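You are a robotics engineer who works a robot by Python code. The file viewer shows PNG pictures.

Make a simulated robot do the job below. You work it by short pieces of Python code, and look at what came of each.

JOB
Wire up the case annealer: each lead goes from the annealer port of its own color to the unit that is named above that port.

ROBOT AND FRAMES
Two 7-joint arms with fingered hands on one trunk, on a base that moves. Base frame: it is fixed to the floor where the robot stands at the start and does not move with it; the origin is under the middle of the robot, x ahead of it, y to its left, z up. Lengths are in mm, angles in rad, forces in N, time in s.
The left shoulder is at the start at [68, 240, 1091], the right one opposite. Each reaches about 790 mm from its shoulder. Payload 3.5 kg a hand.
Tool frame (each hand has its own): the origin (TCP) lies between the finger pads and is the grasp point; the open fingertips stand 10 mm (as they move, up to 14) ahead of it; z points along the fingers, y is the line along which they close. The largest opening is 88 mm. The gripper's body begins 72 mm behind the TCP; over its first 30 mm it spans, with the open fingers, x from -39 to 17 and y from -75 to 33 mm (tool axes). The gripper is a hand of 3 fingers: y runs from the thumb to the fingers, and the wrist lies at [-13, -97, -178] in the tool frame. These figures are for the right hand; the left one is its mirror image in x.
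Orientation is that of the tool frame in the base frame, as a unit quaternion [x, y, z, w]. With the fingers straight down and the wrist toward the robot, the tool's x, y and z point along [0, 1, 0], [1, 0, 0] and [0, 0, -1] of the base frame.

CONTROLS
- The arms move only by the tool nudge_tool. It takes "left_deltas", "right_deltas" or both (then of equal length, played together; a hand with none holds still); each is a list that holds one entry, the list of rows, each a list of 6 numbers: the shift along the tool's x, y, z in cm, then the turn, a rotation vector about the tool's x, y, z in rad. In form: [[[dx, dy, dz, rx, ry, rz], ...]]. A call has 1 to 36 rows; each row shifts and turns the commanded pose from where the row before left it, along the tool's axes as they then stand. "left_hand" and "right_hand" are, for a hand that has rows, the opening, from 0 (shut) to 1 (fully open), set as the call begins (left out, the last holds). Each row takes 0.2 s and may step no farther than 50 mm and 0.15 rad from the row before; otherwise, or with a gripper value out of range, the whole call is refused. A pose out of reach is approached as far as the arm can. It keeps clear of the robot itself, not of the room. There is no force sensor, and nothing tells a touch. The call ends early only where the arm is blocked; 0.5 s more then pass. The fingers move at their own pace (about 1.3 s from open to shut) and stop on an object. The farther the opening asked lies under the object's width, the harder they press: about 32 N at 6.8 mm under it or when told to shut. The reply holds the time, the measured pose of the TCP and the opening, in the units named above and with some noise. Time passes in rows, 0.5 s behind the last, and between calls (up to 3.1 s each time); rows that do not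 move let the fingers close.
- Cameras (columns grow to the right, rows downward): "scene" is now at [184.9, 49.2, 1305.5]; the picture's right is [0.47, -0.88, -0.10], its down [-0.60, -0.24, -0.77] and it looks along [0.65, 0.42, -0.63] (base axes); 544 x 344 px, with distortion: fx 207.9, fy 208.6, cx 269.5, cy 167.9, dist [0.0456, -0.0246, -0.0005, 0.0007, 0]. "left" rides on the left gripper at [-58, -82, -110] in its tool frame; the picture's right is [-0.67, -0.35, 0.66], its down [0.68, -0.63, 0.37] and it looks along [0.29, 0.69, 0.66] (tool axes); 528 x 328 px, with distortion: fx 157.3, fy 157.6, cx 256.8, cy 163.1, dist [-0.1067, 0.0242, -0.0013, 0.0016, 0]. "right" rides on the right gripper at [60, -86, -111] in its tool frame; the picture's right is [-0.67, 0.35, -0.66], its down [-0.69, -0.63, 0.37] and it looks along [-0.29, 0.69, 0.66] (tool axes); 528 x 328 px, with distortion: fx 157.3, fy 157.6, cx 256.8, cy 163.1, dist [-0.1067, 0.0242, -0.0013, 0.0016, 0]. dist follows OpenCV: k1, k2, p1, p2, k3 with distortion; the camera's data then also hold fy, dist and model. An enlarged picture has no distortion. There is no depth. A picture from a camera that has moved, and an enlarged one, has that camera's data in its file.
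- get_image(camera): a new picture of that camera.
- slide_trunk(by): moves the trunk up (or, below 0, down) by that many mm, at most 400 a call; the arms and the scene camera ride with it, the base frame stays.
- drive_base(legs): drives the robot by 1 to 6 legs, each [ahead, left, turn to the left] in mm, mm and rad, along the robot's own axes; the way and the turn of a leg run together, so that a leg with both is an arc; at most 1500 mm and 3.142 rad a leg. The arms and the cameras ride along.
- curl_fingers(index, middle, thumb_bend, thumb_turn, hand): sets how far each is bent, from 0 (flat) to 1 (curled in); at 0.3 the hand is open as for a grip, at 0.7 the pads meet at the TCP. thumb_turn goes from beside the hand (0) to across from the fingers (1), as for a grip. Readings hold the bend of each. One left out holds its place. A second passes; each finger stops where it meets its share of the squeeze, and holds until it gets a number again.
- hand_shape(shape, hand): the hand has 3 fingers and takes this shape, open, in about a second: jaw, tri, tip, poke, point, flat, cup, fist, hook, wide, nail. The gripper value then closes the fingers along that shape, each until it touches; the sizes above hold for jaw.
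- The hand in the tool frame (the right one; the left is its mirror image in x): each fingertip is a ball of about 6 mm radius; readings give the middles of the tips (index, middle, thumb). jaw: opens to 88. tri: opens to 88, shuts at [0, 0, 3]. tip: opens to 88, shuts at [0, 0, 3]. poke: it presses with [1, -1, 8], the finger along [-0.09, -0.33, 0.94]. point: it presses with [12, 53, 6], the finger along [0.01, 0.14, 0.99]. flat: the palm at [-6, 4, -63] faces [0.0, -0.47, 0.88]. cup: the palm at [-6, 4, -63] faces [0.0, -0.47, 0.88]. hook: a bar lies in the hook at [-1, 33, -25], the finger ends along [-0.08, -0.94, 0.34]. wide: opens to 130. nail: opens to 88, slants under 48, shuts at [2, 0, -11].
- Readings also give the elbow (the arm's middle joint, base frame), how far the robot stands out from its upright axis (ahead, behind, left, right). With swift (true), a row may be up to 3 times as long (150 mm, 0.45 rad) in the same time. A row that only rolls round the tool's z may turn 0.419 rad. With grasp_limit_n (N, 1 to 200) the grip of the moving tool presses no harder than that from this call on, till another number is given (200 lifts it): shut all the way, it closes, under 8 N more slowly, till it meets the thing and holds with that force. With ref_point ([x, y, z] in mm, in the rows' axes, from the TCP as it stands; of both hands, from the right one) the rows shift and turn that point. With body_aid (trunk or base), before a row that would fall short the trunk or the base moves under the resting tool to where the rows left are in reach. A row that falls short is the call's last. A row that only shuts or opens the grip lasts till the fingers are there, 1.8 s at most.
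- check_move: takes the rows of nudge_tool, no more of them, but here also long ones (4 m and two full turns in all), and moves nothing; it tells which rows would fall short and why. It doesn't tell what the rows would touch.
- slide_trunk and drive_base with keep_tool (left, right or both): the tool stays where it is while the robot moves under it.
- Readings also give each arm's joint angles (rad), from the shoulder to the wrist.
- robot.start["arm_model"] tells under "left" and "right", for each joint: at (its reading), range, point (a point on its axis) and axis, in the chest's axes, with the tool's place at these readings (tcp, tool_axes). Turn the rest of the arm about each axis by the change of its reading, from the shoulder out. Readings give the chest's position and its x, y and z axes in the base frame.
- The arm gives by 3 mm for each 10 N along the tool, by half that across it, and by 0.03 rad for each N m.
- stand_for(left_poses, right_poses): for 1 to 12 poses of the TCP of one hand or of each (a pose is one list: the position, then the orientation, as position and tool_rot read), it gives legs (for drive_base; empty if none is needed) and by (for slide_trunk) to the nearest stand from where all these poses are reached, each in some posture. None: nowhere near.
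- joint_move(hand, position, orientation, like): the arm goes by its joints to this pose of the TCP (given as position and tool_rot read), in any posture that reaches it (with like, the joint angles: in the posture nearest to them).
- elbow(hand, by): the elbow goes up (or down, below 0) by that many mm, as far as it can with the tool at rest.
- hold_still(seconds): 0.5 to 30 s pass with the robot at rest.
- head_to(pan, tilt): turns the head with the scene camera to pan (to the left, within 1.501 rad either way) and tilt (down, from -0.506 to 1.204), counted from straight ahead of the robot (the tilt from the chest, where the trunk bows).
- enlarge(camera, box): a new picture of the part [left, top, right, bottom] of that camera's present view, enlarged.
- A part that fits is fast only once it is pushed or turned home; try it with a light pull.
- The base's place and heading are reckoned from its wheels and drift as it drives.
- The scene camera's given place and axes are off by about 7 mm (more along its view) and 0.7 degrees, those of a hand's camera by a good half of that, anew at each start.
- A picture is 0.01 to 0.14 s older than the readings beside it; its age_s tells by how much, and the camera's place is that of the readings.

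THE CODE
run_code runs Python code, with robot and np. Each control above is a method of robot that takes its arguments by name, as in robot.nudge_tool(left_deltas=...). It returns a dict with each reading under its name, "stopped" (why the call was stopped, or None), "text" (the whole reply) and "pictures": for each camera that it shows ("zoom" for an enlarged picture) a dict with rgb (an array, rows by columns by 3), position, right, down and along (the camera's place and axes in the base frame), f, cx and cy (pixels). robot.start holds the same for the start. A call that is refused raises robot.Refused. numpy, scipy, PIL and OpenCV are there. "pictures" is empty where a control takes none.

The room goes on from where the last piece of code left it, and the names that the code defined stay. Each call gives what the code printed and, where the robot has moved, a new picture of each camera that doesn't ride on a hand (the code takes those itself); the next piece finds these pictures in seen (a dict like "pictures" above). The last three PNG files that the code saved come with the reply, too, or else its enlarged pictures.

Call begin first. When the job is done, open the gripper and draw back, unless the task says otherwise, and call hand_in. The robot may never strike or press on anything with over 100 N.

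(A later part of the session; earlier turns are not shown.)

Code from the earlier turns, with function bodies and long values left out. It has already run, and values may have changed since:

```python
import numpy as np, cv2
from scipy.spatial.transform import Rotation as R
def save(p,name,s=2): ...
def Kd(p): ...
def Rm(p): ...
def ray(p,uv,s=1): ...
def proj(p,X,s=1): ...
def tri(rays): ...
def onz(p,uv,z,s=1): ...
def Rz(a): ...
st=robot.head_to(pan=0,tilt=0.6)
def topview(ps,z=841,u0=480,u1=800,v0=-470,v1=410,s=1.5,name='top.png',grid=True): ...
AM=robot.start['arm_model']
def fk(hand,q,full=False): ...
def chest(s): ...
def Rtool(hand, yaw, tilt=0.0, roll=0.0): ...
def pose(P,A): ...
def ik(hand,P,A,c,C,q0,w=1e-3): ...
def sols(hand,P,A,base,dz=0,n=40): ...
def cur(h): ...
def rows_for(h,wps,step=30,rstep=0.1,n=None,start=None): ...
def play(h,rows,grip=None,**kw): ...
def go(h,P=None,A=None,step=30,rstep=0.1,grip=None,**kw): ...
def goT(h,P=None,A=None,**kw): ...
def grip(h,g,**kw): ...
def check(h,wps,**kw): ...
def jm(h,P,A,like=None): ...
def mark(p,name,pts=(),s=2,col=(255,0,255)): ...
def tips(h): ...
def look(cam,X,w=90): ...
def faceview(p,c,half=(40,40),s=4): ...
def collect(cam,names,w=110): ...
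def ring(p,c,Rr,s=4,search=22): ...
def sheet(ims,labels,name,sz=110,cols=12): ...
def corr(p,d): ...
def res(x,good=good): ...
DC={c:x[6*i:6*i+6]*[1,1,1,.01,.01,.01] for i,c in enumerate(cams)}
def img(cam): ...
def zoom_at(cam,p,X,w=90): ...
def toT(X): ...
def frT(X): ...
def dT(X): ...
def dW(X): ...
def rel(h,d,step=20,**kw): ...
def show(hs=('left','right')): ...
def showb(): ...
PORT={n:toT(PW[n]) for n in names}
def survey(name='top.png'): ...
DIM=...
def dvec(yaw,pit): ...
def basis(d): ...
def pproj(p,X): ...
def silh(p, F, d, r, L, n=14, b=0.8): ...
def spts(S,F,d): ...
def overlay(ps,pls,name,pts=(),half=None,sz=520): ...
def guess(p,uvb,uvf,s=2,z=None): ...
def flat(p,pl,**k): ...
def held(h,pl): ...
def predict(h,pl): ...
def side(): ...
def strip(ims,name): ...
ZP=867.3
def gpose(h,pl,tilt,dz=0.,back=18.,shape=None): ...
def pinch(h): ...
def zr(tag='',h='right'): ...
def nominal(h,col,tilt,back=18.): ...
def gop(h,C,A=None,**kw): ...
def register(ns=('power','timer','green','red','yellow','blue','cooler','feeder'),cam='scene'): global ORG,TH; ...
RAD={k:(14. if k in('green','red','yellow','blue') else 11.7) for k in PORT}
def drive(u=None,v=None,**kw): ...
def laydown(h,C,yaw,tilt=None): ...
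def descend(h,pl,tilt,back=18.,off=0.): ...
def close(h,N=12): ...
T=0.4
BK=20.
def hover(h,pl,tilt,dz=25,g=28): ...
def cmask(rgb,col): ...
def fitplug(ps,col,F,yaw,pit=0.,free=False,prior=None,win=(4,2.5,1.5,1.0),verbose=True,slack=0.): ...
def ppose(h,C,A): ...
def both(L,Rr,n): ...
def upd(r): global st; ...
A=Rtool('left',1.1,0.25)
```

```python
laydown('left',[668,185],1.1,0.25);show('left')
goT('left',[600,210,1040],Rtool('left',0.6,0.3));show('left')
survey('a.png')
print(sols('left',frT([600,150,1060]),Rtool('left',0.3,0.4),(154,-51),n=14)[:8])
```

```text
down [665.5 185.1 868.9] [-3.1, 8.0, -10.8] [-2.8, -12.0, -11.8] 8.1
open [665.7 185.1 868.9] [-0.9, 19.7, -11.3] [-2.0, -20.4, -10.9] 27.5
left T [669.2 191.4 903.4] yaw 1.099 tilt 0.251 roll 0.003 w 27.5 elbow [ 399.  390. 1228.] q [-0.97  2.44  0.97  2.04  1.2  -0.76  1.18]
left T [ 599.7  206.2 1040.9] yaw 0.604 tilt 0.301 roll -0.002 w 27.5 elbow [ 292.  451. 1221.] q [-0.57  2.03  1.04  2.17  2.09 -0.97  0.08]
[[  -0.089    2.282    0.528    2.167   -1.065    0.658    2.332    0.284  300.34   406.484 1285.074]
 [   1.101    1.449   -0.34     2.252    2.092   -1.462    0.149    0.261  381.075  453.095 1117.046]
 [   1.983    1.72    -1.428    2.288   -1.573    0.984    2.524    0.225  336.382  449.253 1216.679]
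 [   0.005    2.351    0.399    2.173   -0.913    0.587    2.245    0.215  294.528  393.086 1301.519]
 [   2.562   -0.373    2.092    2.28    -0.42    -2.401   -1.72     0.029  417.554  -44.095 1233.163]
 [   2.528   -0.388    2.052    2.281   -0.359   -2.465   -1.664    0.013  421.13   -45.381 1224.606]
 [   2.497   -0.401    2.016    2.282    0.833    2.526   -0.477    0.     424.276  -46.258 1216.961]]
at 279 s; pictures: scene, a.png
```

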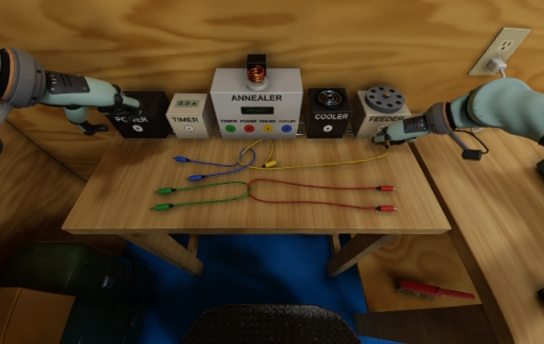

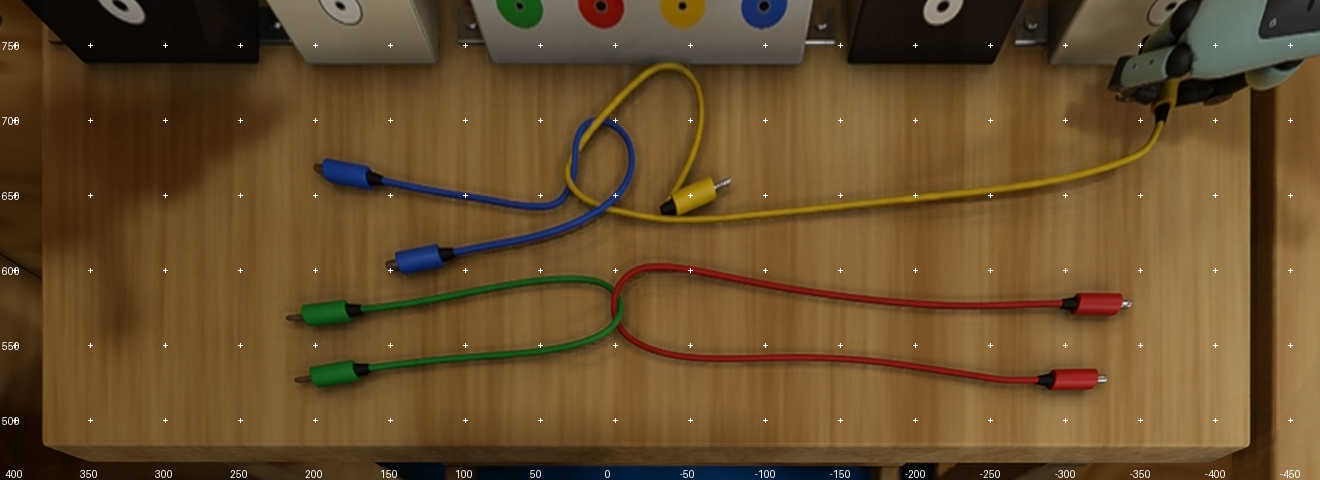

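```python
upd(robot.elbow(hand='left',by=-100));show('left')
```

```text
left T [ 600.   206.1 1040.8] yaw 0.603 tilt 0.299 roll -0.003 w 27.5 elbow [ 292.  452. 1218.] q [-0.69  2.03  1.16  2.16  2.08 -0.99  0.09]
at 280 s; pictures: scene
```

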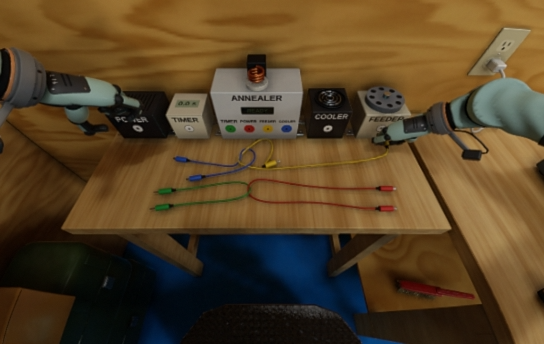

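```python
goT('left',[570,180,1080],Rtool('left',0.3,0.4));show('left')
def simjm(h,P,A,like):
    c,C=chest(st);q0=np.array(st[h+'_joint angles']);q1,e=ik(h,frT(P),A,c,C,np.array(like,float));print('q1',q1,e)
    for t in np.linspace(0,1,7):
        p,a,pts=fk(h,q0+(q1-q0)*t,True);print(toT(C@p+c).round(),toT(C@pts[3]+c).round(),toT(C@pts[5]+c).round())
    return q1
q1=simjm('left',[580,150,1080],Rtool('left',0.3,0.4),[1.3,1.45,-0.5,2.2,2.1,-1.45,0.15])
```

```text
left T [ 570.1  181.4 1080.4] yaw 0.294 tilt 0.402 roll -0.004 w 27.5 elbow [ 282.  458. 1213.] q [-0.61  1.98  1.24  2.2   2.31 -1.06 -0.23]
q1 [ 1.196  1.579 -0.401  2.291  2.177 -1.379  0.132] 5.644971340812018e-06
[ 567.  179. 1083.] [ 282.  456. 1216.] [ 483.  254. 1252.]
[ 567.  203. 1086.] [ 269.  464. 1203.] [ 476.  271. 1254.]
[ 569.  215. 1086.] [ 267.  471. 1185.] [ 473.  282. 1252.]
[ 572.  215. 1083.] [ 276.  476. 1166.] [ 475.  285. 1247.]
[ 576.  202. 1080.] [ 297.  476. 1151.] [ 482.  277. 1244.]
[ 579.  178. 1079.] [ 326.  470. 1145.] [ 491.  256. 1244.]
[ 580.  150. 1080.] [ 359.  458. 1152.] [ 496.  226. 1249.]
at 281 s; pictures: scene
```

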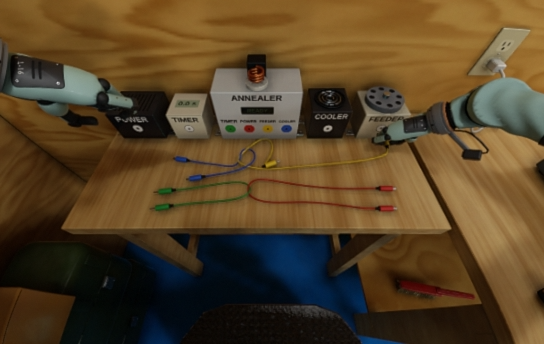

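```python
jm('left',[580,150,1080],Rtool('left',0.3,0.4),q1);show('left')
check('left',[(frT([620,0,1000]),Rtool('left',0,0.4)),(frT([675,-190,915]),Rtool('left',-0.35,0.4))])
goT('left',[620,0,1000],Rtool('left',0,0.4));goT('left',[675,-190,915],Rtool('left',-0.35,0.4),step=20);show()
gop('right',[690,-345,901],Rtool('right',0,T),step=5);zr()
pl=nominal('right','yellow',T,BK)
def views(pl,cs,w=88): return [look(c_,frT(pl['F']+0*pl['d']),110 if c_==cs[0] else w) for c_ in cs]
V=views(pl,('right','scene','left'))
overlay(V,pl,'a.png',pts=[frT(PORT['feeder'])],half=50)
```

```text
left T [ 580.4  150.1 1080.2] yaw 0.302 tilt 0.402 roll 0.003 w 27.5 elbow [ 357.  459. 1154.] q [ 1.14  1.55 -0.38  2.31  2.13 -1.38  0.15]
every row is in reach
left fingertips at the last pose, as now bent (base frame): [[689.0, 67.0, 924.0], [684.0, 90.0, 953.0], [686.0, 107.0, 923.0]]
left T [ 676.2 -190.9  920. ] yaw -0.348 tilt 0.405 roll 0.006 w 27.5 elbow [ 532.  174. 1020.] q [ 1.43  0.32 -0.88  1.43  1.7  -1.33 -0.46]
right T [ 694.7 -342.6  889.7] yaw -0.052 tilt 0.401 roll 0.001 w 8.4 elbow [ 375. -558. 1125.] q [ 1.23  1.52 -1.18  1.79  2.33 -0.83 -1.15]
 [ 690.1 -344.4  901.8] [3.6, 9.1, -10.8] [1.9, -12.5, -12.1] 8.4
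at 290 s; pictures: scene, a.png
```

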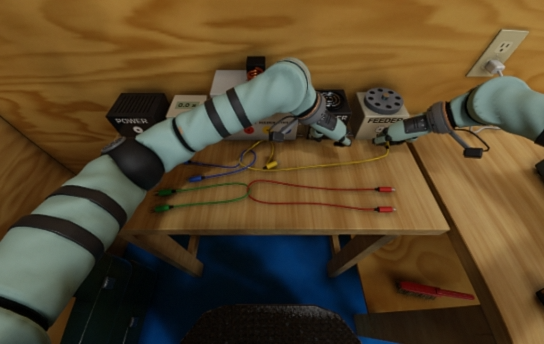

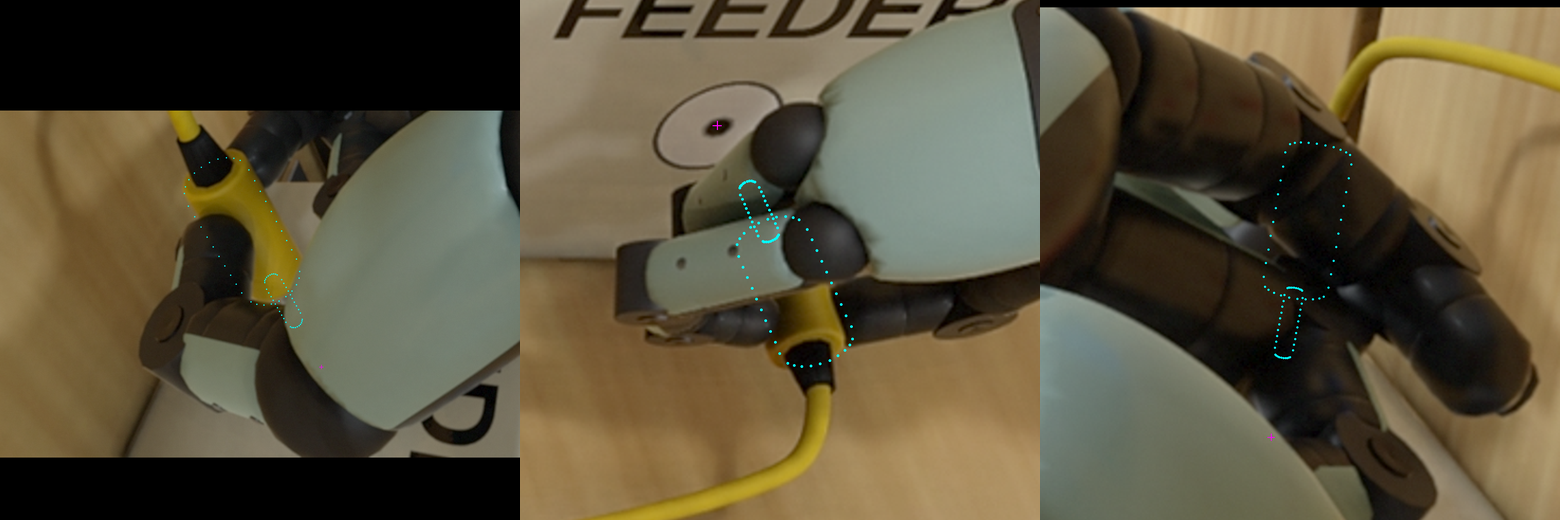

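```python
CAMT={'left':np.array([-58.,-82,-110]),'right':np.array([60.,-86,-111])}
def campose(h,C,A): return frT(C)-A@CAMT[h],A
P,A=cur('left');C0=toT(P+A@CAMT['left']);print(C0)
Pn,An=campose('left',[640,-110,960],Rtool('left',-0.4,0.3,-0.5));print(toT(Pn),toT(Pn+An@[13,-97,-178]))
check('left',[(Pn,An)])
go('left',Pn,An,step=15);show('left')
L=img('left');mark(L,'b.png',[frT(PORT['feeder'])])
V=views(pl,('right','scene','left'))
overlay(V[2:],pl,'a.png',pts=[frT(PORT['feeder'])],half=55,sz=800)
```

```text
[614.018 -82.282 997.736]
[ 676.534 -249.353  922.132] [ 705.137  -78.512 1028.232]
every row is in reach
left fingertips at the last pose, as now bent (base frame): [[714.0, 21.0, 941.0], [713.0, 56.0, 956.0], [713.0, 56.0, 921.0]]
left T [ 673.  -250.4  922.4] yaw -0.257 tilt 0.264 roll 0.504 w 27.5 elbow [511. 131. 972.] q [ 1.3   0.11 -0.64  1.09  2.   -1.21 -0.9 ]
at 292 s; pictures: scene, b.png, a.png
```

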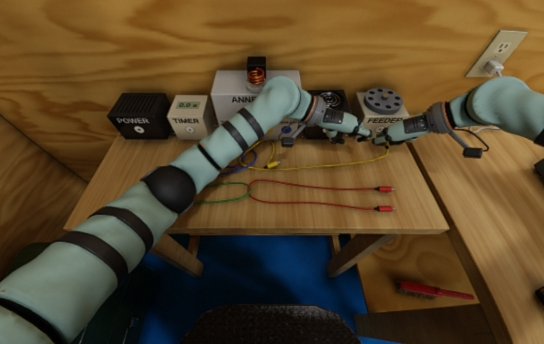

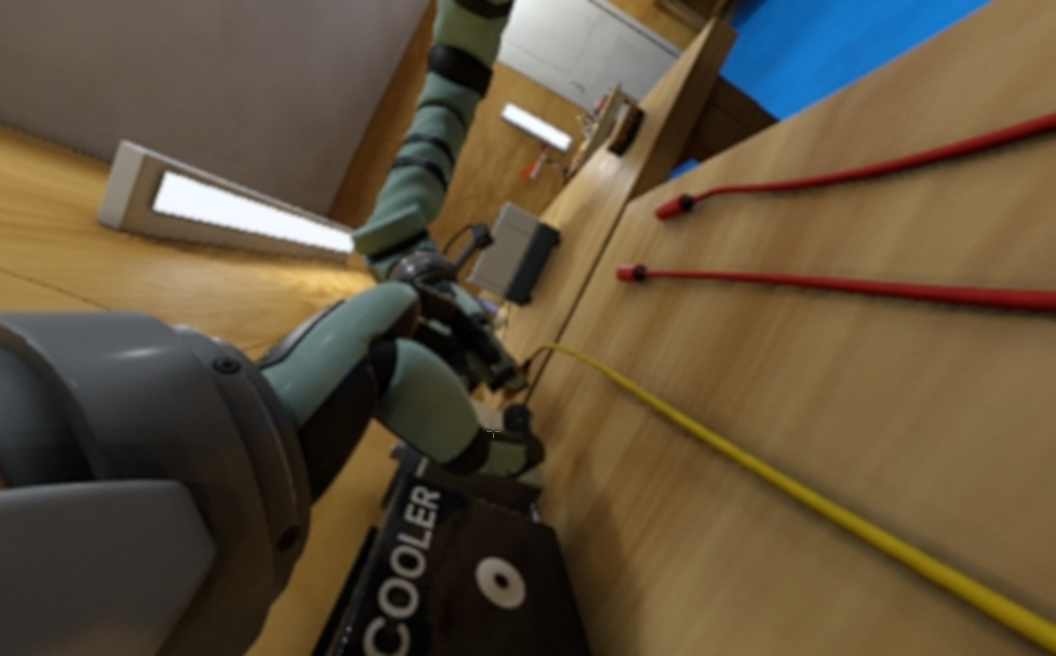

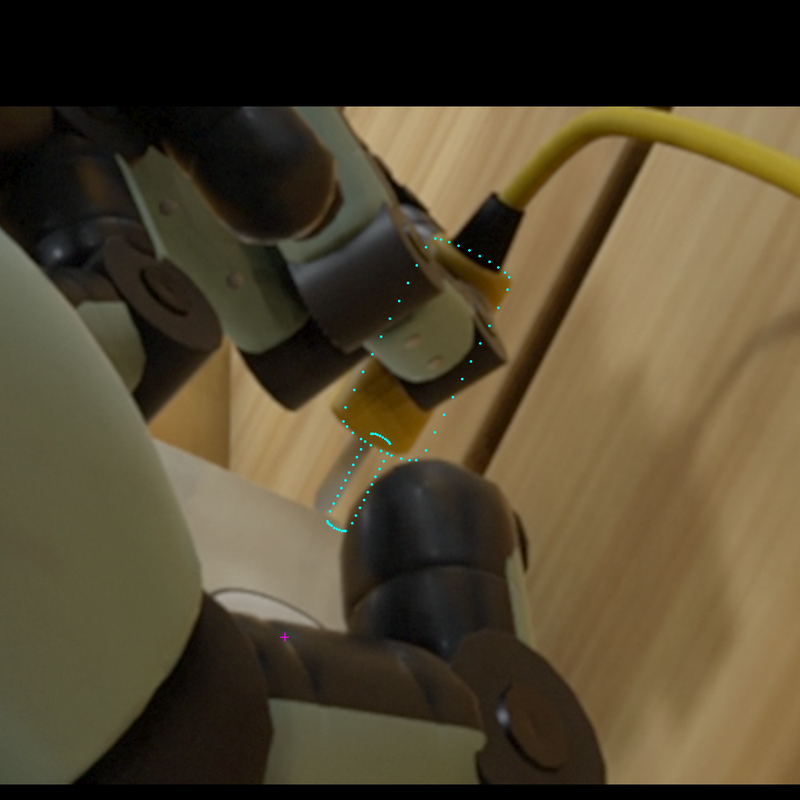

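```python
upd(robot.head_to(pan=0,tilt=0.6));save(look('scene',frT([720,-80,1020]),130),'a.png')
P0=toT(cur('left')[0]);rel('left',[-40,0,0],step=10);print(toT(cur('left')[0])-P0);show('left')
BOX={'annealer':([741,-125,860],[830,84,1009]),'coil':([760,-48,1000],[830,8,1068]),'power':([741,242,860],[830,356,946]),'timer':([741,122,860],[830,207,951]),'cooler':([741,-253,860],[830,-158,964]),'feeder':([741,-397,860],[830,-293,976]),'wall':([828,-2000,0],[900,2000,3000]),'table':([483,-1500,800],[830,385,861])}
SPH=[('wrist',[-13,-97,-178],52),('flange',[-13,-68,-142],46),('palm1',[-12,-40,-105],28),('palm2',[-7,-5,-82],22),('thenar',[-2,-42,-65],18),('cam',[55,-95,-122],27),('knuck',[-14,14,-66],10)]
def clear(h,P,A):
    out=[]
    for n,c,r in SPH:
        X=toT(P+A@(np.array(c)*[1 if h=='right' else -1,1,1]))
        for b,(lo,hi) in BOX.items(): out.append((round(float(np.linalg.norm(X-np.clip(X,lo,hi))-r),1),n,b))
    return min(out)
def pathclear(h,P1,A1):
    P0,A0=cur(h);rv=R.from_matrix(A0.T@A1).as_rotvec()
    return min(clear(h,P0+(P1-P0)*t,A0@R.from_rotvec(rv*t).as_matrix()) for t in np.linspace(0.1,1,10))
def go(h,P=None,A=None,step=30,rstep=0.1,grip=None,minc=8,**kw):
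    P=cur(h)[0] if P is None else np.array(P,float);A=cur(h)[1] if A is None else A
    c=pathclear(h,P,A)
    if c[0]<minc and c[0]<clear(h,*cur(h))[0]-0.5: raise RuntimeError('too close %s'%(c,))
    return play(h,rows_for(h,[(P,A)],step,rstep),grip,**kw)
print(clear('left',*cur('left')),clear('left',Pn,An),clear('right',*cur('right')))
for n in('feeder','yellow'):
    for tl in (0.3,0.4,0.5):print(n,tl,clear('right',*ppose('right',PORT[n]-[BK,0,0],Rtool('right',0,tl))))
```

```text
[-38.03   0.39   1.1 ]
left T [ 635.4 -250.2  923.7] yaw -0.252 tilt 0.265 roll 0.502 w 27.5 elbow [505. 154. 952.] q [ 1.22  0.16 -0.7   1.33  1.89 -1.14 -0.75]
(27.8, 'wrist', 'annealer') (-11.3, 'wrist', 'annealer') (47.3, 'knuck', 'feeder')
feeder 0.3 (10.7, 'palm2', 'feeder')
feeder 0.4 (17.0, 'knuck', 'feeder')
feeder 0.5 (22.6, 'knuck', 'feeder')
yellow 0.3 (2.7, 'flange', 'annealer')
yellow 0.4 (13.6, 'flange', 'annealer')
yellow 0.5 (22.0, 'knuck', 'annealer')
at 294 s; pictures: scene, a.png
```

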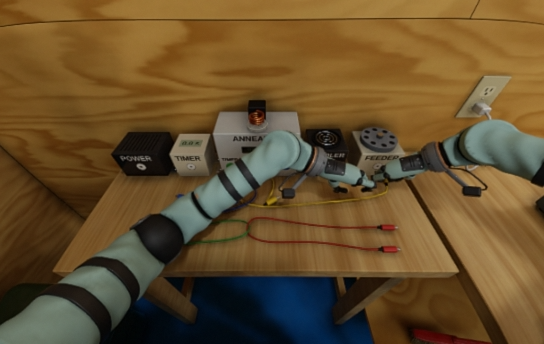

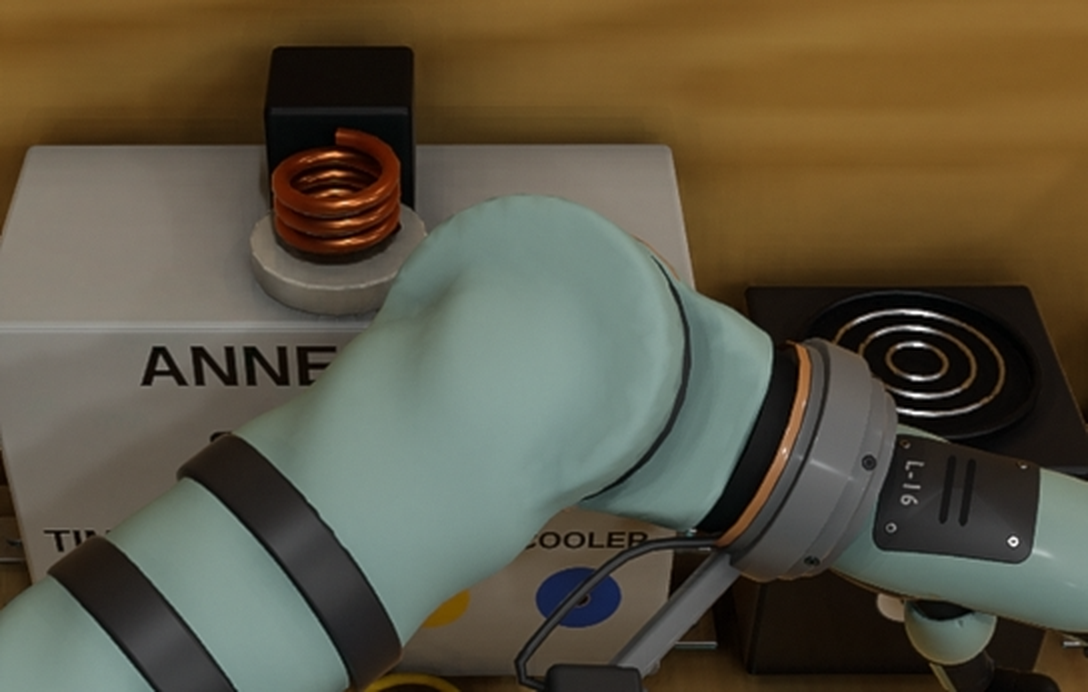

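```python
upd(robot.elbow(hand='left',by=90));show('left')
CAMR={'left':np.array([[-0.67,-0.35,0.66],[0.68,-0.63,0.37],[0.29,0.69,0.66]]).T,'right':np.array([[-0.67,0.35,-0.66],[-0.69,-0.63,0.37],[-0.29,0.69,0.66]]).T}
POLY=np.array([(0,310),(150,310),(260,355),(340,295),(410,278),(470,300),(530,370),(550,440),(540,480),(450,480),(385,430),(310,500),(300,570),(250,656),(0,656)],'f4')/2
def freepx(h,P,A,X):
    c=CAMR[h].T@(A.T@(frT(X)-P)-CAMT[h])
    if c[2]<30:return -99,0
    u,v=c[:2]/c[2]*157+[257,163];ang=np.hypot(c[0],c[1])/c[2]
    if h=='right':u=528-u
    return -cv2.pointPolygonTest(POLY,(float(u),float(v)),True),ang
def findview(h,X,Cwant,n=3000,top=25,margin=28,other=None):
    rs=np.random.RandomState(1);sg=1 if h=='left' else -1;cands=[];o='right' if h=='left' else 'left'
    Po,Ao=other or cur(o);OS=[(Po+Ao@(np.array(c)*[1 if o=='right' else -1,1,1]),r) for _,c,r in SPH+[('t',[0,10,-15],45)]]
    for i in range(n):
        C=np.array(Cwant)+rs.randn(3)*[15,30,15];y,t,r=sg*rs.uniform(-0.8,1.2),rs.uniform(-0.2,1.0),sg*rs.uniform(-1.1,0.4)
        P,A=campose(h,C,Rtool(h,y,t,r));m,ang=freepx(h,P,A,X)
        if m<margin or ang>0.85:continue
        Tp=toT(P)
        if Tp[2]<915 or (Tp[0]>690 and Tp[2]<1040):continue
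        if min(np.linalg.norm(P-c_)-r_ for c_,r_ in OS)<70:continue
        d1=(C-X)/np.linalg.norm(C-X);d0=(Cwant-X)/np.linalg.norm(Cwant-X)
        cost=np.arccos(np.clip(d1@d0,-1,1))*3+np.linalg.norm(C-X)/300+0.3*np.linalg.norm(R.from_matrix(cur(h)[1].T@A).as_rotvec())
        cands.append((cost,C,(y,t,r),P,A))
    cands.sort(key=lambda c:c[0]);c,Cm=chest(st);rg=np.array(AM[h]['range']);out=[]
    for cost,C,ytr,P,A in cands[:300]:
        cl=clear(h,P,A)
        if cl[0]<22:continue
        q,e=ik(h,P,A,c,Cm,np.array(st[h+'_joint angles']));el=toT(Cm@fk(h,q,True)[2][3]+c)
        if e>0.01 or q[3]<0.6 or np.min(np.minimum(q-rg[:,0],rg[:,1]-q))<0.15:continue
        out.append((P,A));print(round(cost,2),C.round(),np.round(ytr,2),toT(P).round(),cl,q.round(2),el.round())
        if len(out)>=3:break
    return out
o1=findview('left',PORT['feeder'],np.array([630,-110,955.]))
o2=findview('left',PORT['feeder'],np.array([680,-200,1090.]))
```

```text
left T [ 637.1 -250.4  923. ] yaw -0.252 tilt 0.265 roll 0.502 w 27.5 elbow [ 541.  183. 1040.] q [ 1.51  0.38 -1.2   1.34  2.35 -0.69 -1.05]
1.13 [624. -96. 960.] [-0.72  0.97 -0.58] [ 667. -234.  994.] (37.4, 'wrist', 'annealer') [ 1.28  0.42 -0.92  1.5   2.27 -0.54 -1.62] [522. 215. 986.]
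1.17 [ 618. -110.  953.] [-0.51  0.75 -0.79] [ 678. -243.  983.] (26.8, 'wrist', 'annealer') [ 1.25  0.36 -0.89  1.42  2.31 -0.5  -1.49] [516. 201. 971.]
1.18 [630. -97. 966.] [-0.59  0.82 -0.68] [ 682. -234.  992.] (23.0, 'wrist', 'annealer') [ 1.29  0.39 -0.88  1.42  2.27 -0.58 -1.46] [522. 206. 985.]
1.06 [ 681. -187. 1100.] [-0.09  0.42 -0.4 ] [ 768. -301. 1061.] (48.5, 'flange', 'wall') [ 1.94  0.11 -1.2   0.63  2.36 -0.78 -0.86] [ 526.   66. 1147.]
1.11 [ 672. -201. 1084.] [-0.36  0.77 -0.13] [ 752. -324. 1057.] (82.4, 'thenar', 'wall') [ 1.95  0.09 -1.19  0.76  2.04 -0.75 -1.  ] [ 523.   59. 1148.]
1.17 [ 678. -199. 1080.] [-0.25  0.91  0.15] [ 777. -305. 1046.] (72.2, 'thenar', 'wall') [ 2.01  0.06 -1.31  0.75  1.72 -0.79 -0.79] [ 516.   46. 1160.]
at 297 s; pictures: scene
```

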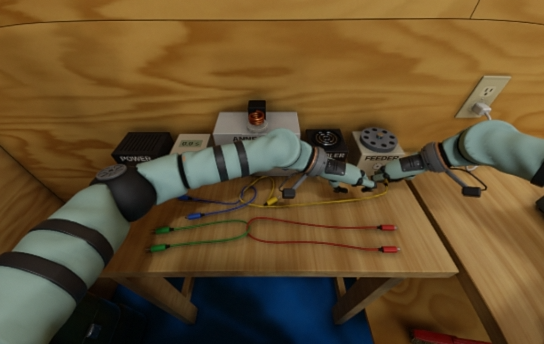

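```python
go('left',*o1[0],step=15);show('left');upd(robot.head_to(pan=-0.5,tilt=0.6))
pl=nominal('right','yellow',T,BK)
V=views(pl,('right','scene','left'))
overlay(V[2:],pl,'a.png',pts=[frT(PORT['feeder'])],half=55,sz=800)
```

```text
left T [ 665.  -232.3  994.2] yaw -0.031 tilt 0.764 roll 0.585 w 27.5 elbow [516. 219. 978.] q [ 1.26  0.41 -0.89  1.53  2.19 -0.55 -1.55]
at 300 s; pictures: scene, a.png
```

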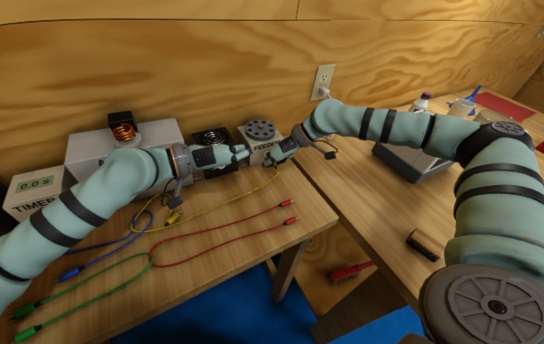

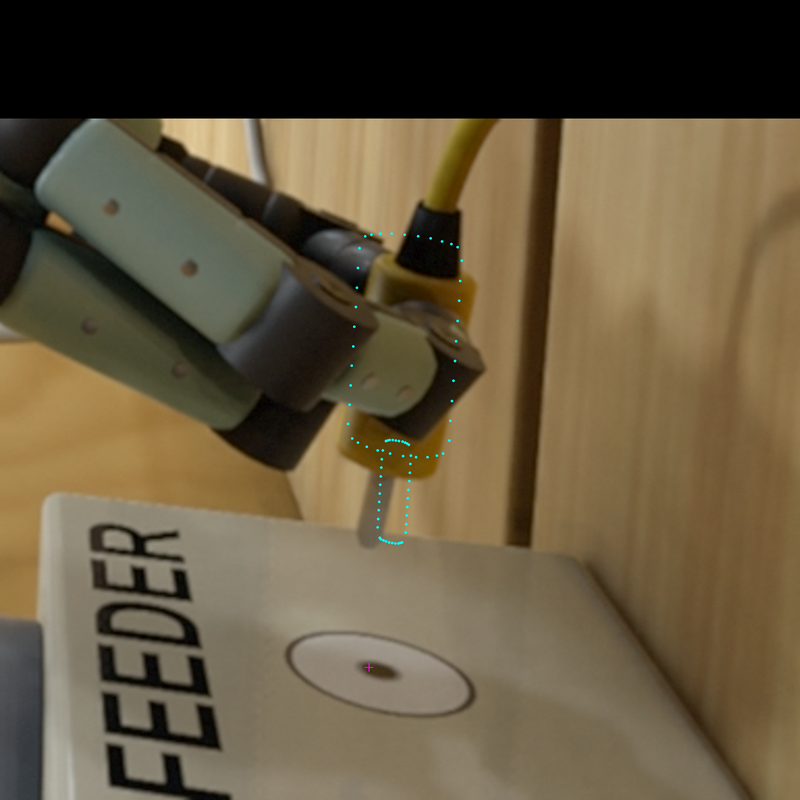

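```python
def anchor(p,n,search=7,mininl=0.45,verbose=True):
    uv,ctr,r_,sc,inl,v_=ring(p,PORT[n],RAD[n],search=search)
    if verbose:print(' anchor',p['cam'],n,(ctr-PORT[n]).round(1),'r %.1f inl %.2f'%(r_,inl))
    if inl<mininl:return None
    o,w=ray(p,uv);X=frT(PORT[n]);q=dict(p);q['position']=X-w*((X-o)@w);q['ringimg']=v_;return q
Va=[V[0],anchor(V[1],'feeder'),anchor(V[2],'feeder')]
pl2=fitplug(Va,'yellow',pl['F']+[2,0,1],pl['yaw'],0.13,slack=[2,0.2,0.1])
overlay(Va,pl2,'a.png',pts=[frT(PORT['feeder'])],half=42)
def report(pl,n):
    tip=pl['F']+pl['d']*DIM[pl['col']]['pl'];print('tip-port',(tip-PORT[n]).round(2),'front-port',(pl['F']-PORT[n]).round(2),'yaw %.3f pit %.3f'%(pl['yaw'],pl['pit']));return tip-PORT[n]
report(pl2,'feeder')
```

```text
anchor scene feeder [ 0.  -0.4 -0.2] r 11.1 inl 0.69
 anchor left feeder [ 0.   1.2 -1.1] r 10.9 inl 1.00
yellow F [ 710.19 -345.72  901.99] yaw -0.080 pit 0.100  n [47, 13, 28] med 0.05 sd [0.2  0.42 0.18 0.01 0.01] off [-0.   0.3 -0.   0.  -0.   0. ]
tip-port [-16.49  -1.81   2.19] front-port [-30.37  -0.7    0.79] yaw -0.080 pit 0.100
at 300 s; pictures: a.png
```

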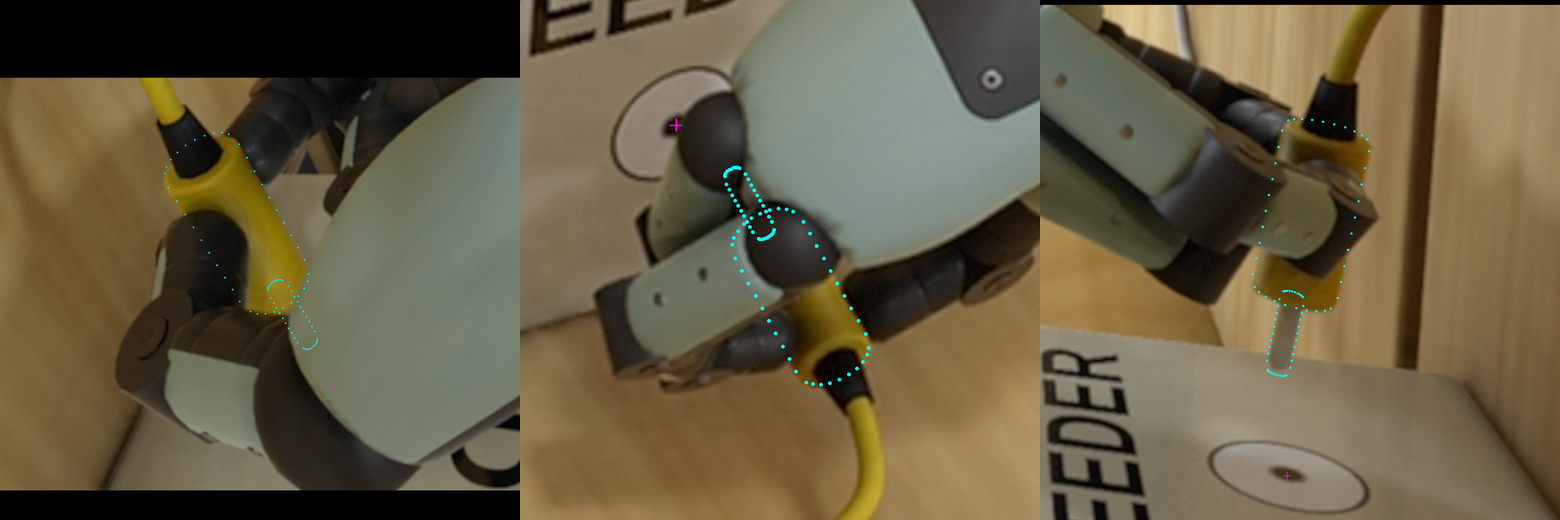

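```python
def aim(h,pl,n,gap,straight=True,off=(0,0),step=4):
    # pl: plug as just measured; move the hand so that the tip stands gap mm before port n
    P,A=cur(h);tip=frT(pl['F']+pl['d']*DIM[pl['col']]['pl']);Q=np.eye(3)
    if straight:
        a_=dW(pl['d']);b_=dW([1,0,0]);ax=np.cross(a_,b_);Q=R.from_rotvec(ax/np.linalg.norm(ax)*np.arcsin(np.linalg.norm(ax))).as_matrix()
    go(h,frT(PORT[n]+[-gap,off[0],off[1]])+Q@(P-tip),Q@A,step=step,rstep=0.03,minc=2)
def measure(h,pl,n,cs=None,name='a.png',half=36):
    o='left' if h=='right' else 'right';g=predict(h,pl);V=[];sl=[]
    for c_ in cs or (h,'scene',o):
        p=look(c_,frT(g['F']-(8 if c_==h else 0)*g['d']),110 if c_==h else 88)
        if c_!=h:
            q=anchor(p,n,verbose=False)
            V.append(q or p);sl.append(0.15 if q else 1.5)
        else:V.append(p);sl.append(1.5)
    r=fitplug(V,pl['col'],g['F'],g['yaw'],g['pit'],slack=sl,prior=[4,4,4,.15,.15]);print('  slack',sl,'vs predicted',(r['F']-g['F']).round(1),round(r['yaw']-g['yaw'],3),round(r['pit']-g['pit'],3));report(r,n)
    if name:overlay(V,r,name,pts=[frT(PORT[n])],half=half)
    r['V']=V;return held(h,r)
pl=held('right',pl2)
aim('right',pl,'feeder',4.5);upd(robot.hold_still(seconds=0.5));show('right')
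pl=measure('right',pl,'feeder')
```

```text
right T [ 706.4 -343.3  889.7] yaw 0.071 tilt 0.300 roll 0.012 w 7.6 elbow [ 404. -543. 1115.] q [ 1.27  1.41 -1.16  1.58  2.54 -1.12 -1.23]
yellow F [ 722.65 -345.04  900.59] yaw 0.030 pit 0.031  n [49, 18, 39] med 0.06 sd [0.41 0.99 0.29 0.01 0.01] off [ 0.9 -1.1  0.2  0.7  0.   0. ]
  slack [1.5, 1.5, 0.15] vs predicted [-0.1 -1.   1.2] 0.036 0.03
tip-port [-3.92  0.39 -0.17] front-port [-17.91  -0.02  -0.61] yaw 0.030 pit 0.031
at 302 s; pictures: scene, a.png
```

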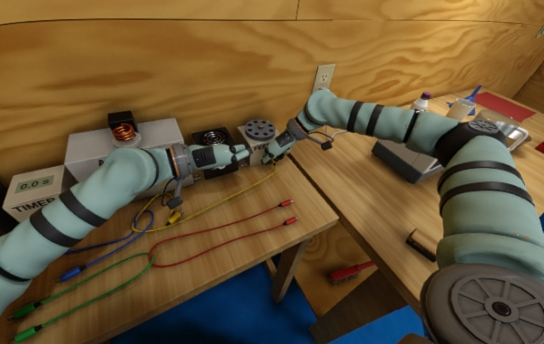

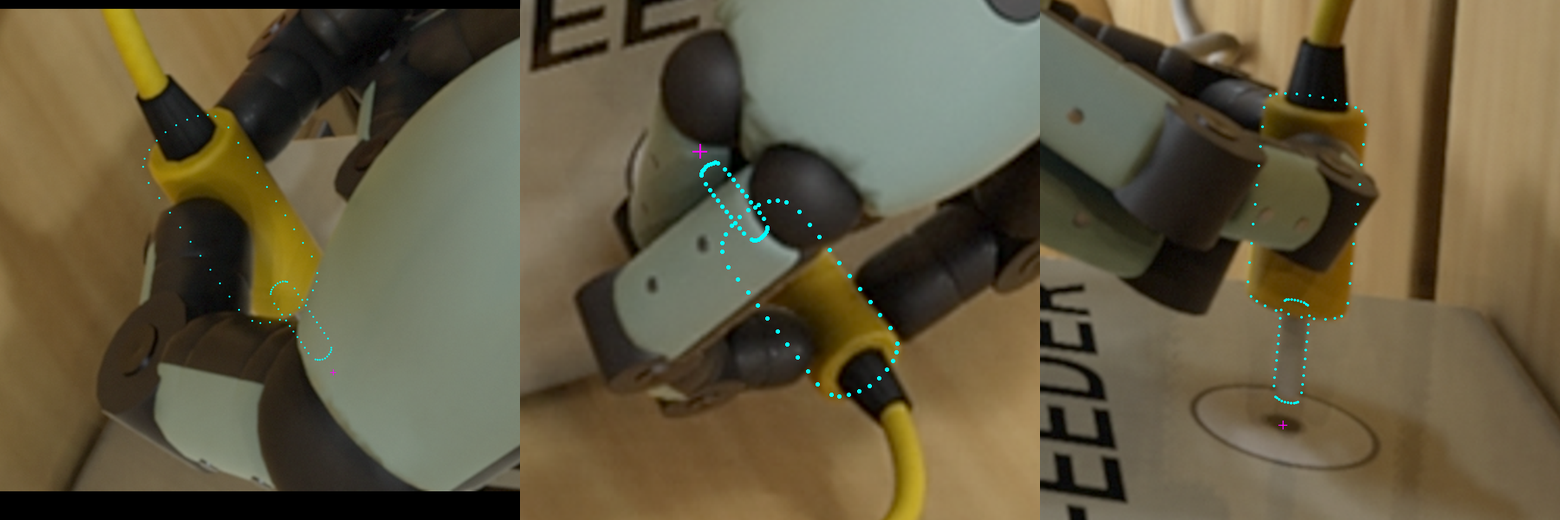

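```python
Vlow=pl['V']
o2=findview('left',PORT['feeder'],np.array([700,-220,1090.]))
go('left',cur('left')[0]+[0,0,50]);go('left',*o2[0],step=15);show('left')
vt=anchor(look('left',frT(PORT['feeder']-[15,0,0]),88),'feeder')
r=fitplug([Vlow[0],Vlow[2],vt],'yellow',pl['F'],pl['yaw'],pl['pit'],slack=[1.5,.15,.15]);report(r,'feeder')
overlay([Vlow[2],vt],r,'a.png',pts=[frT(PORT['feeder'])],half=30,sz=700)
```

```text
1.4 [ 680. -198. 1092.] [-0.07  0.88  0.07] [ 795. -285. 1060.] (60.4, 'thenar', 'wall') [ 1.98  0.07 -1.17  0.75  1.49 -0.89 -0.51] [ 520.   50. 1153.]
1.41 [ 675. -199. 1089.] [-0.34  0.89  0.08] [ 764. -315. 1059.] (80.4, 'thenar', 'wall') [ 1.98  0.09 -1.21  0.8   1.77 -0.8  -0.88] [ 522.   55. 1155.]
1.47 [ 700. -180. 1086.] [-0.43  0.82  0.01] [ 775. -304. 1052.] (59.5, 'thenar', 'wall') [ 1.95  0.06 -1.12  0.63  2.07 -0.89 -1.21] [ 521.   51. 1145.]
left T [ 796.6 -285.  1060.6] yaw -0.170 tilt 0.871 roll -0.076 w 27.5 elbow [ 515.   55. 1176.] q [ 2.07  0.1  -1.38  0.76  1.67 -0.79 -0.52]
 anchor left feeder [0.  2.7 6.7] r 10.7 inl 0.99
yellow F [ 722.36 -344.62  900.74] yaw 0.023 pit 0.034  n [47, 39, 17] med 0.07 sd [0.23 0.37 0.23 0.01 0.01] off [ 0.8 -0.5  0.   0.1 -0.  -0.1]
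tip-port [-4.21  0.72  0.03] front-port [-18.2    0.4   -0.46] yaw 0.023 pit 0.034
at 307 s; pictures: scene, a.png
```

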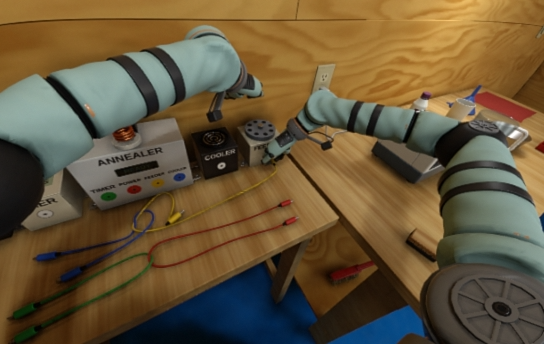

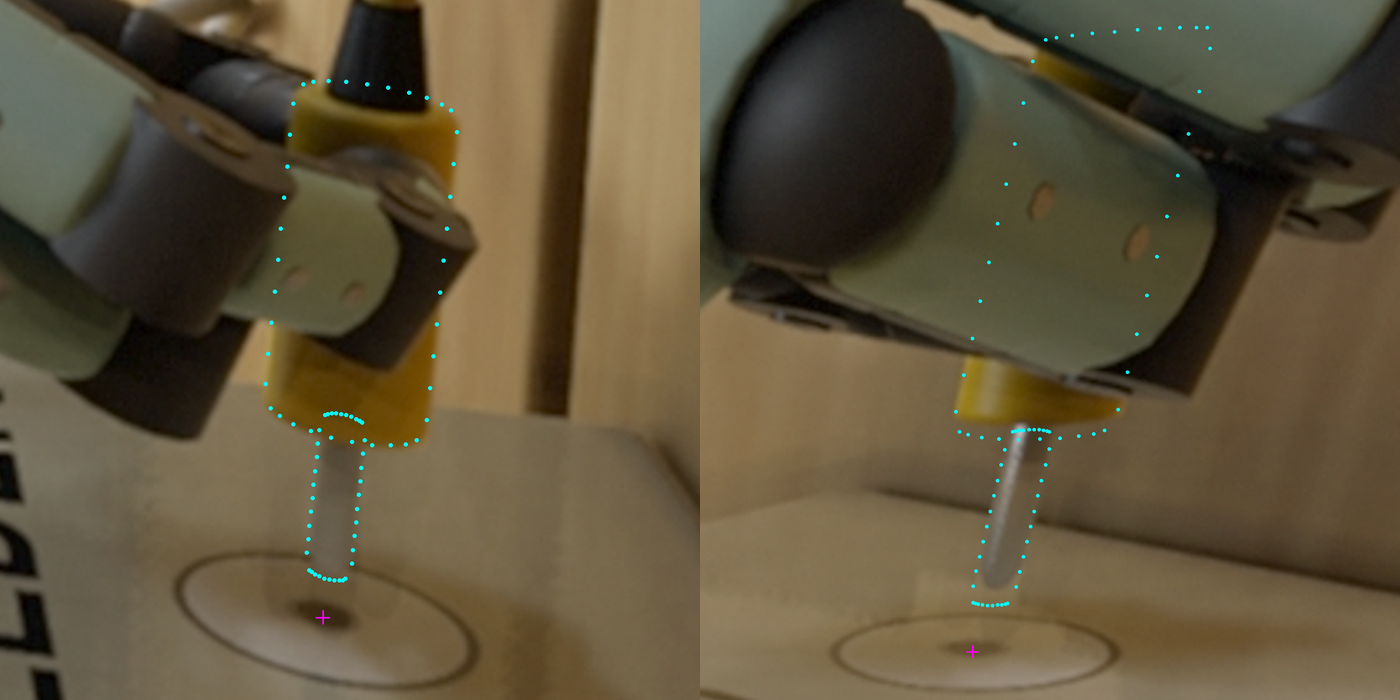

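```python
show('right');showb();g=predict('right',pl);print(g['F']-pl['F'])
def carry(p,h,pose0):
    # picture p was taken with hand h at pose0: give its camera the same place relative to the hand as it stands now
    P,A=cur(h);Q=A@pose0[1].T;q=dict(p);q['position']=P+Q@(p['position']-pose0[0])
    for k in('right','down','along'):q[k]=Q@p[k]
    return q
vr=look('right',frT(g['F']-8*g['d']),110)
r=fitplug([vr,vt],'yellow',pl['F'],pl['yaw'],pl['pit'],slack=[1.,.15]);report(r,'feeder')
overlay([vr,vt],r,'a.png',pts=[frT(PORT['feeder'])],half=30,sz=600)
```

```text
right T [ 707.  -344.2  891. ] yaw 0.071 tilt 0.300 roll 0.012 w 7.9 elbow [ 405. -545. 1114.] q [ 1.27  1.41 -1.16  1.59  2.54 -1.12 -1.22]
base [154.226 -51.432] 0.0 chest z 1100.1 t 306.8
[ 0.597 -0.902  1.3  ]
yellow F [ 721.36 -343.98  901.69] yaw 0.078 pit 0.096  n [51, 22] med 0.06 sd [0.25 0.67 0.77 0.02 0.02] off [ 0.  -0.2  0.   0. ]
tip-port [-5.31  2.12  1.84] front-port [-19.21   1.04   0.49] yaw 0.078 pit 0.096
at 310 s; pictures: a.png
```

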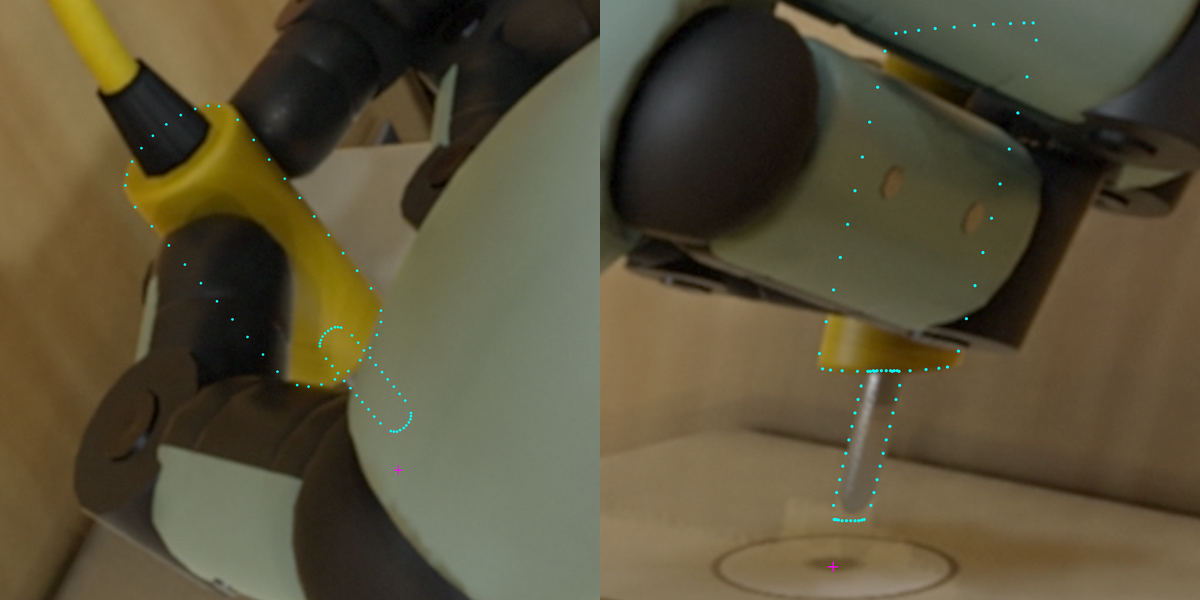

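```python
pl=held('right',r)
go('left',o1[0][0]+[0,0,50],o1[0][1],step=20);go('left',*o1[0],step=15);show()
sc0=Va[1]['position']-corr(Va[1]['raw'],DC['scene'])['position'];print(sc0)
def measure(h,pl,n,cs=None,name='a.png',half=36):
    o='left' if h=='right' else 'right';g=predict(h,pl);V=[];sl=[]
    for c_ in cs or (h,'scene',o):
        p=look(c_,frT(g['F']-(8 if c_==h else 0)*g['d']),110 if c_==h else 88)
        if c_==h:V.append(p);sl.append(1.0);continue
        q=anchor(p,n,verbose=False,mininl=0.55)
        if q:V.append(q);sl.append(0.15)
        elif c_=='scene':p['position']=p['position']+sc0;V.append(p);sl.append(0.4)
        else:V.append(p);sl.append(1.5)
    r=fitplug(V,pl['col'],g['F'],g['yaw'],g['pit'],slack=sl,prior=[4,4,4,.15,.15]);print('  slack',sl,'vs predicted',(r['F']-g['F']).round(1),round(r['yaw']-g['yaw'],3),round(r['pit']-g['pit'],3));report(r,n)
    if name:overlay(V,r,name,pts=[frT(PORT[n])],half=half)
    r['V']=V;return held(h,r)
pl=measure('right',pl,'feeder')
```

```text
left T [ 665.5 -233.9  994.6] yaw -0.039 tilt 0.762 roll 0.584 w 27.5 elbow [513. 212. 974.] q [ 1.24  0.39 -0.84  1.52  2.14 -0.6  -1.51]
right T [ 707.3 -344.3  890.8] yaw 0.071 tilt 0.300 roll 0.012 w 0.0 elbow [ 405. -545. 1114.] q [ 1.27  1.41 -1.16  1.58  2.54 -1.12 -1.23]
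[0.094 0.386 0.041]
numpy/_core/fromnumeric.py:3860: RuntimeWarning: Mean of empty slice.
  return _methods._mean(a, axis=axis, dtype=dtype,
numpy/_core/_methods.py:144: RuntimeWarning: invalid value encountered in scalar divide
  ret = ret.dtype.type(ret / rcount)
yellow F [ 721.63 -344.1   901.49] yaw 0.078 pit 0.096  n [] med nan sd [4.   4.   4.   0.15 0.15] off [0. 0. 0. 0. 0. 0.]
  slack [1.0, 0.4, 0.15] vs predicted [0. 0. 0.] 0.0 0.0
tip-port [-5.04  2.01  1.64] front-port [-18.93   0.93   0.29] yaw 0.078 pit 0.096
at 315 s; pictures: scene, a.png
```

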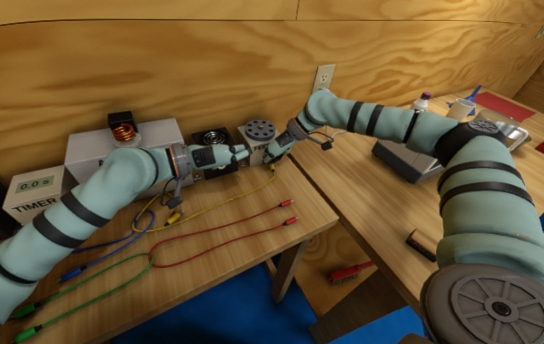

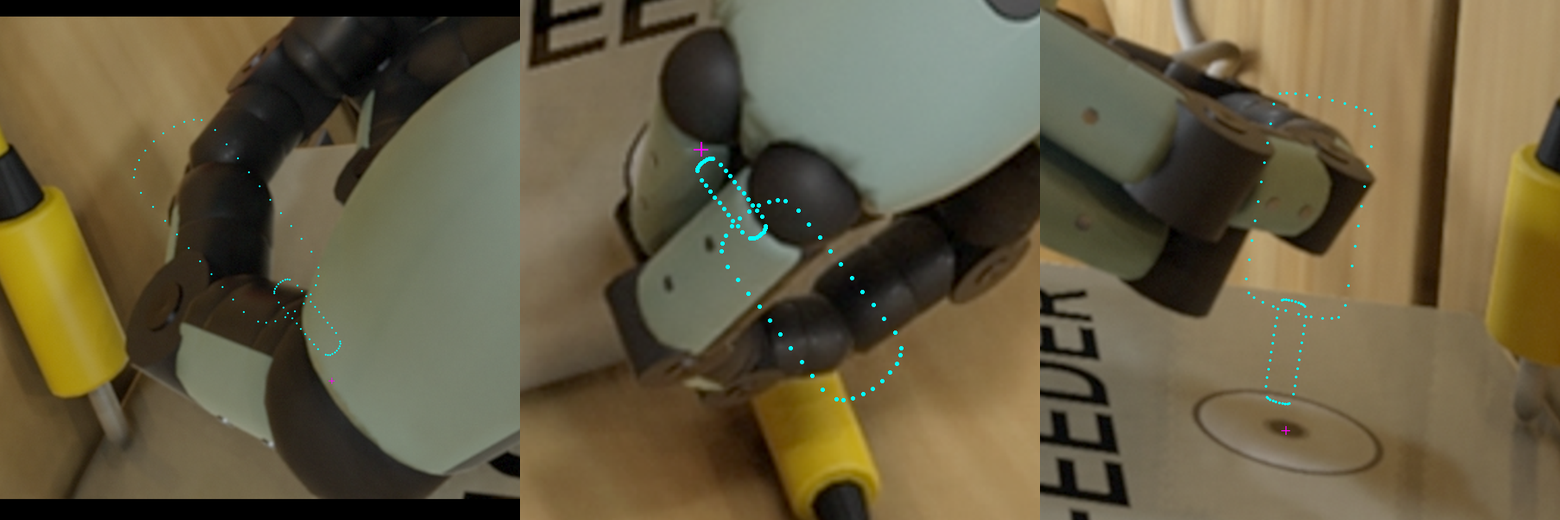

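```python
rel('right',[-25,0,25],step=12,grip=24/88);zr()
s_=look('scene',frT([715,-345,ZP]),90);vr=look('right',frT([715,-345,ZP]),130);vl=look('left',frT([715,-345,ZP]),88)
save(s_,'b.png');
Y2=fitplug([vr,vl],'yellow',np.array([724,-345,ZP]),0.0,0.0,win=(8,5,3,1.5,1),slack=[0.5,1.5])
overlay([s_,vr,vl],Y2,'a.png',half=45)
```

```text
[ 676.4 -344.9  927.6] [2.2, 18.2, -10.9] [1.8, -17.7, -11.7] 23.0
yellow F [ 729.69 -358.23  868.85] yaw -0.170 pit -0.090  n [37, 31] med 0.15 sd [0.72 0.64 0.93 0.01 0.01] off [ 0.5 -0.   4.1 -0.7]
at 316 s; pictures: scene, b.png, a.png
```

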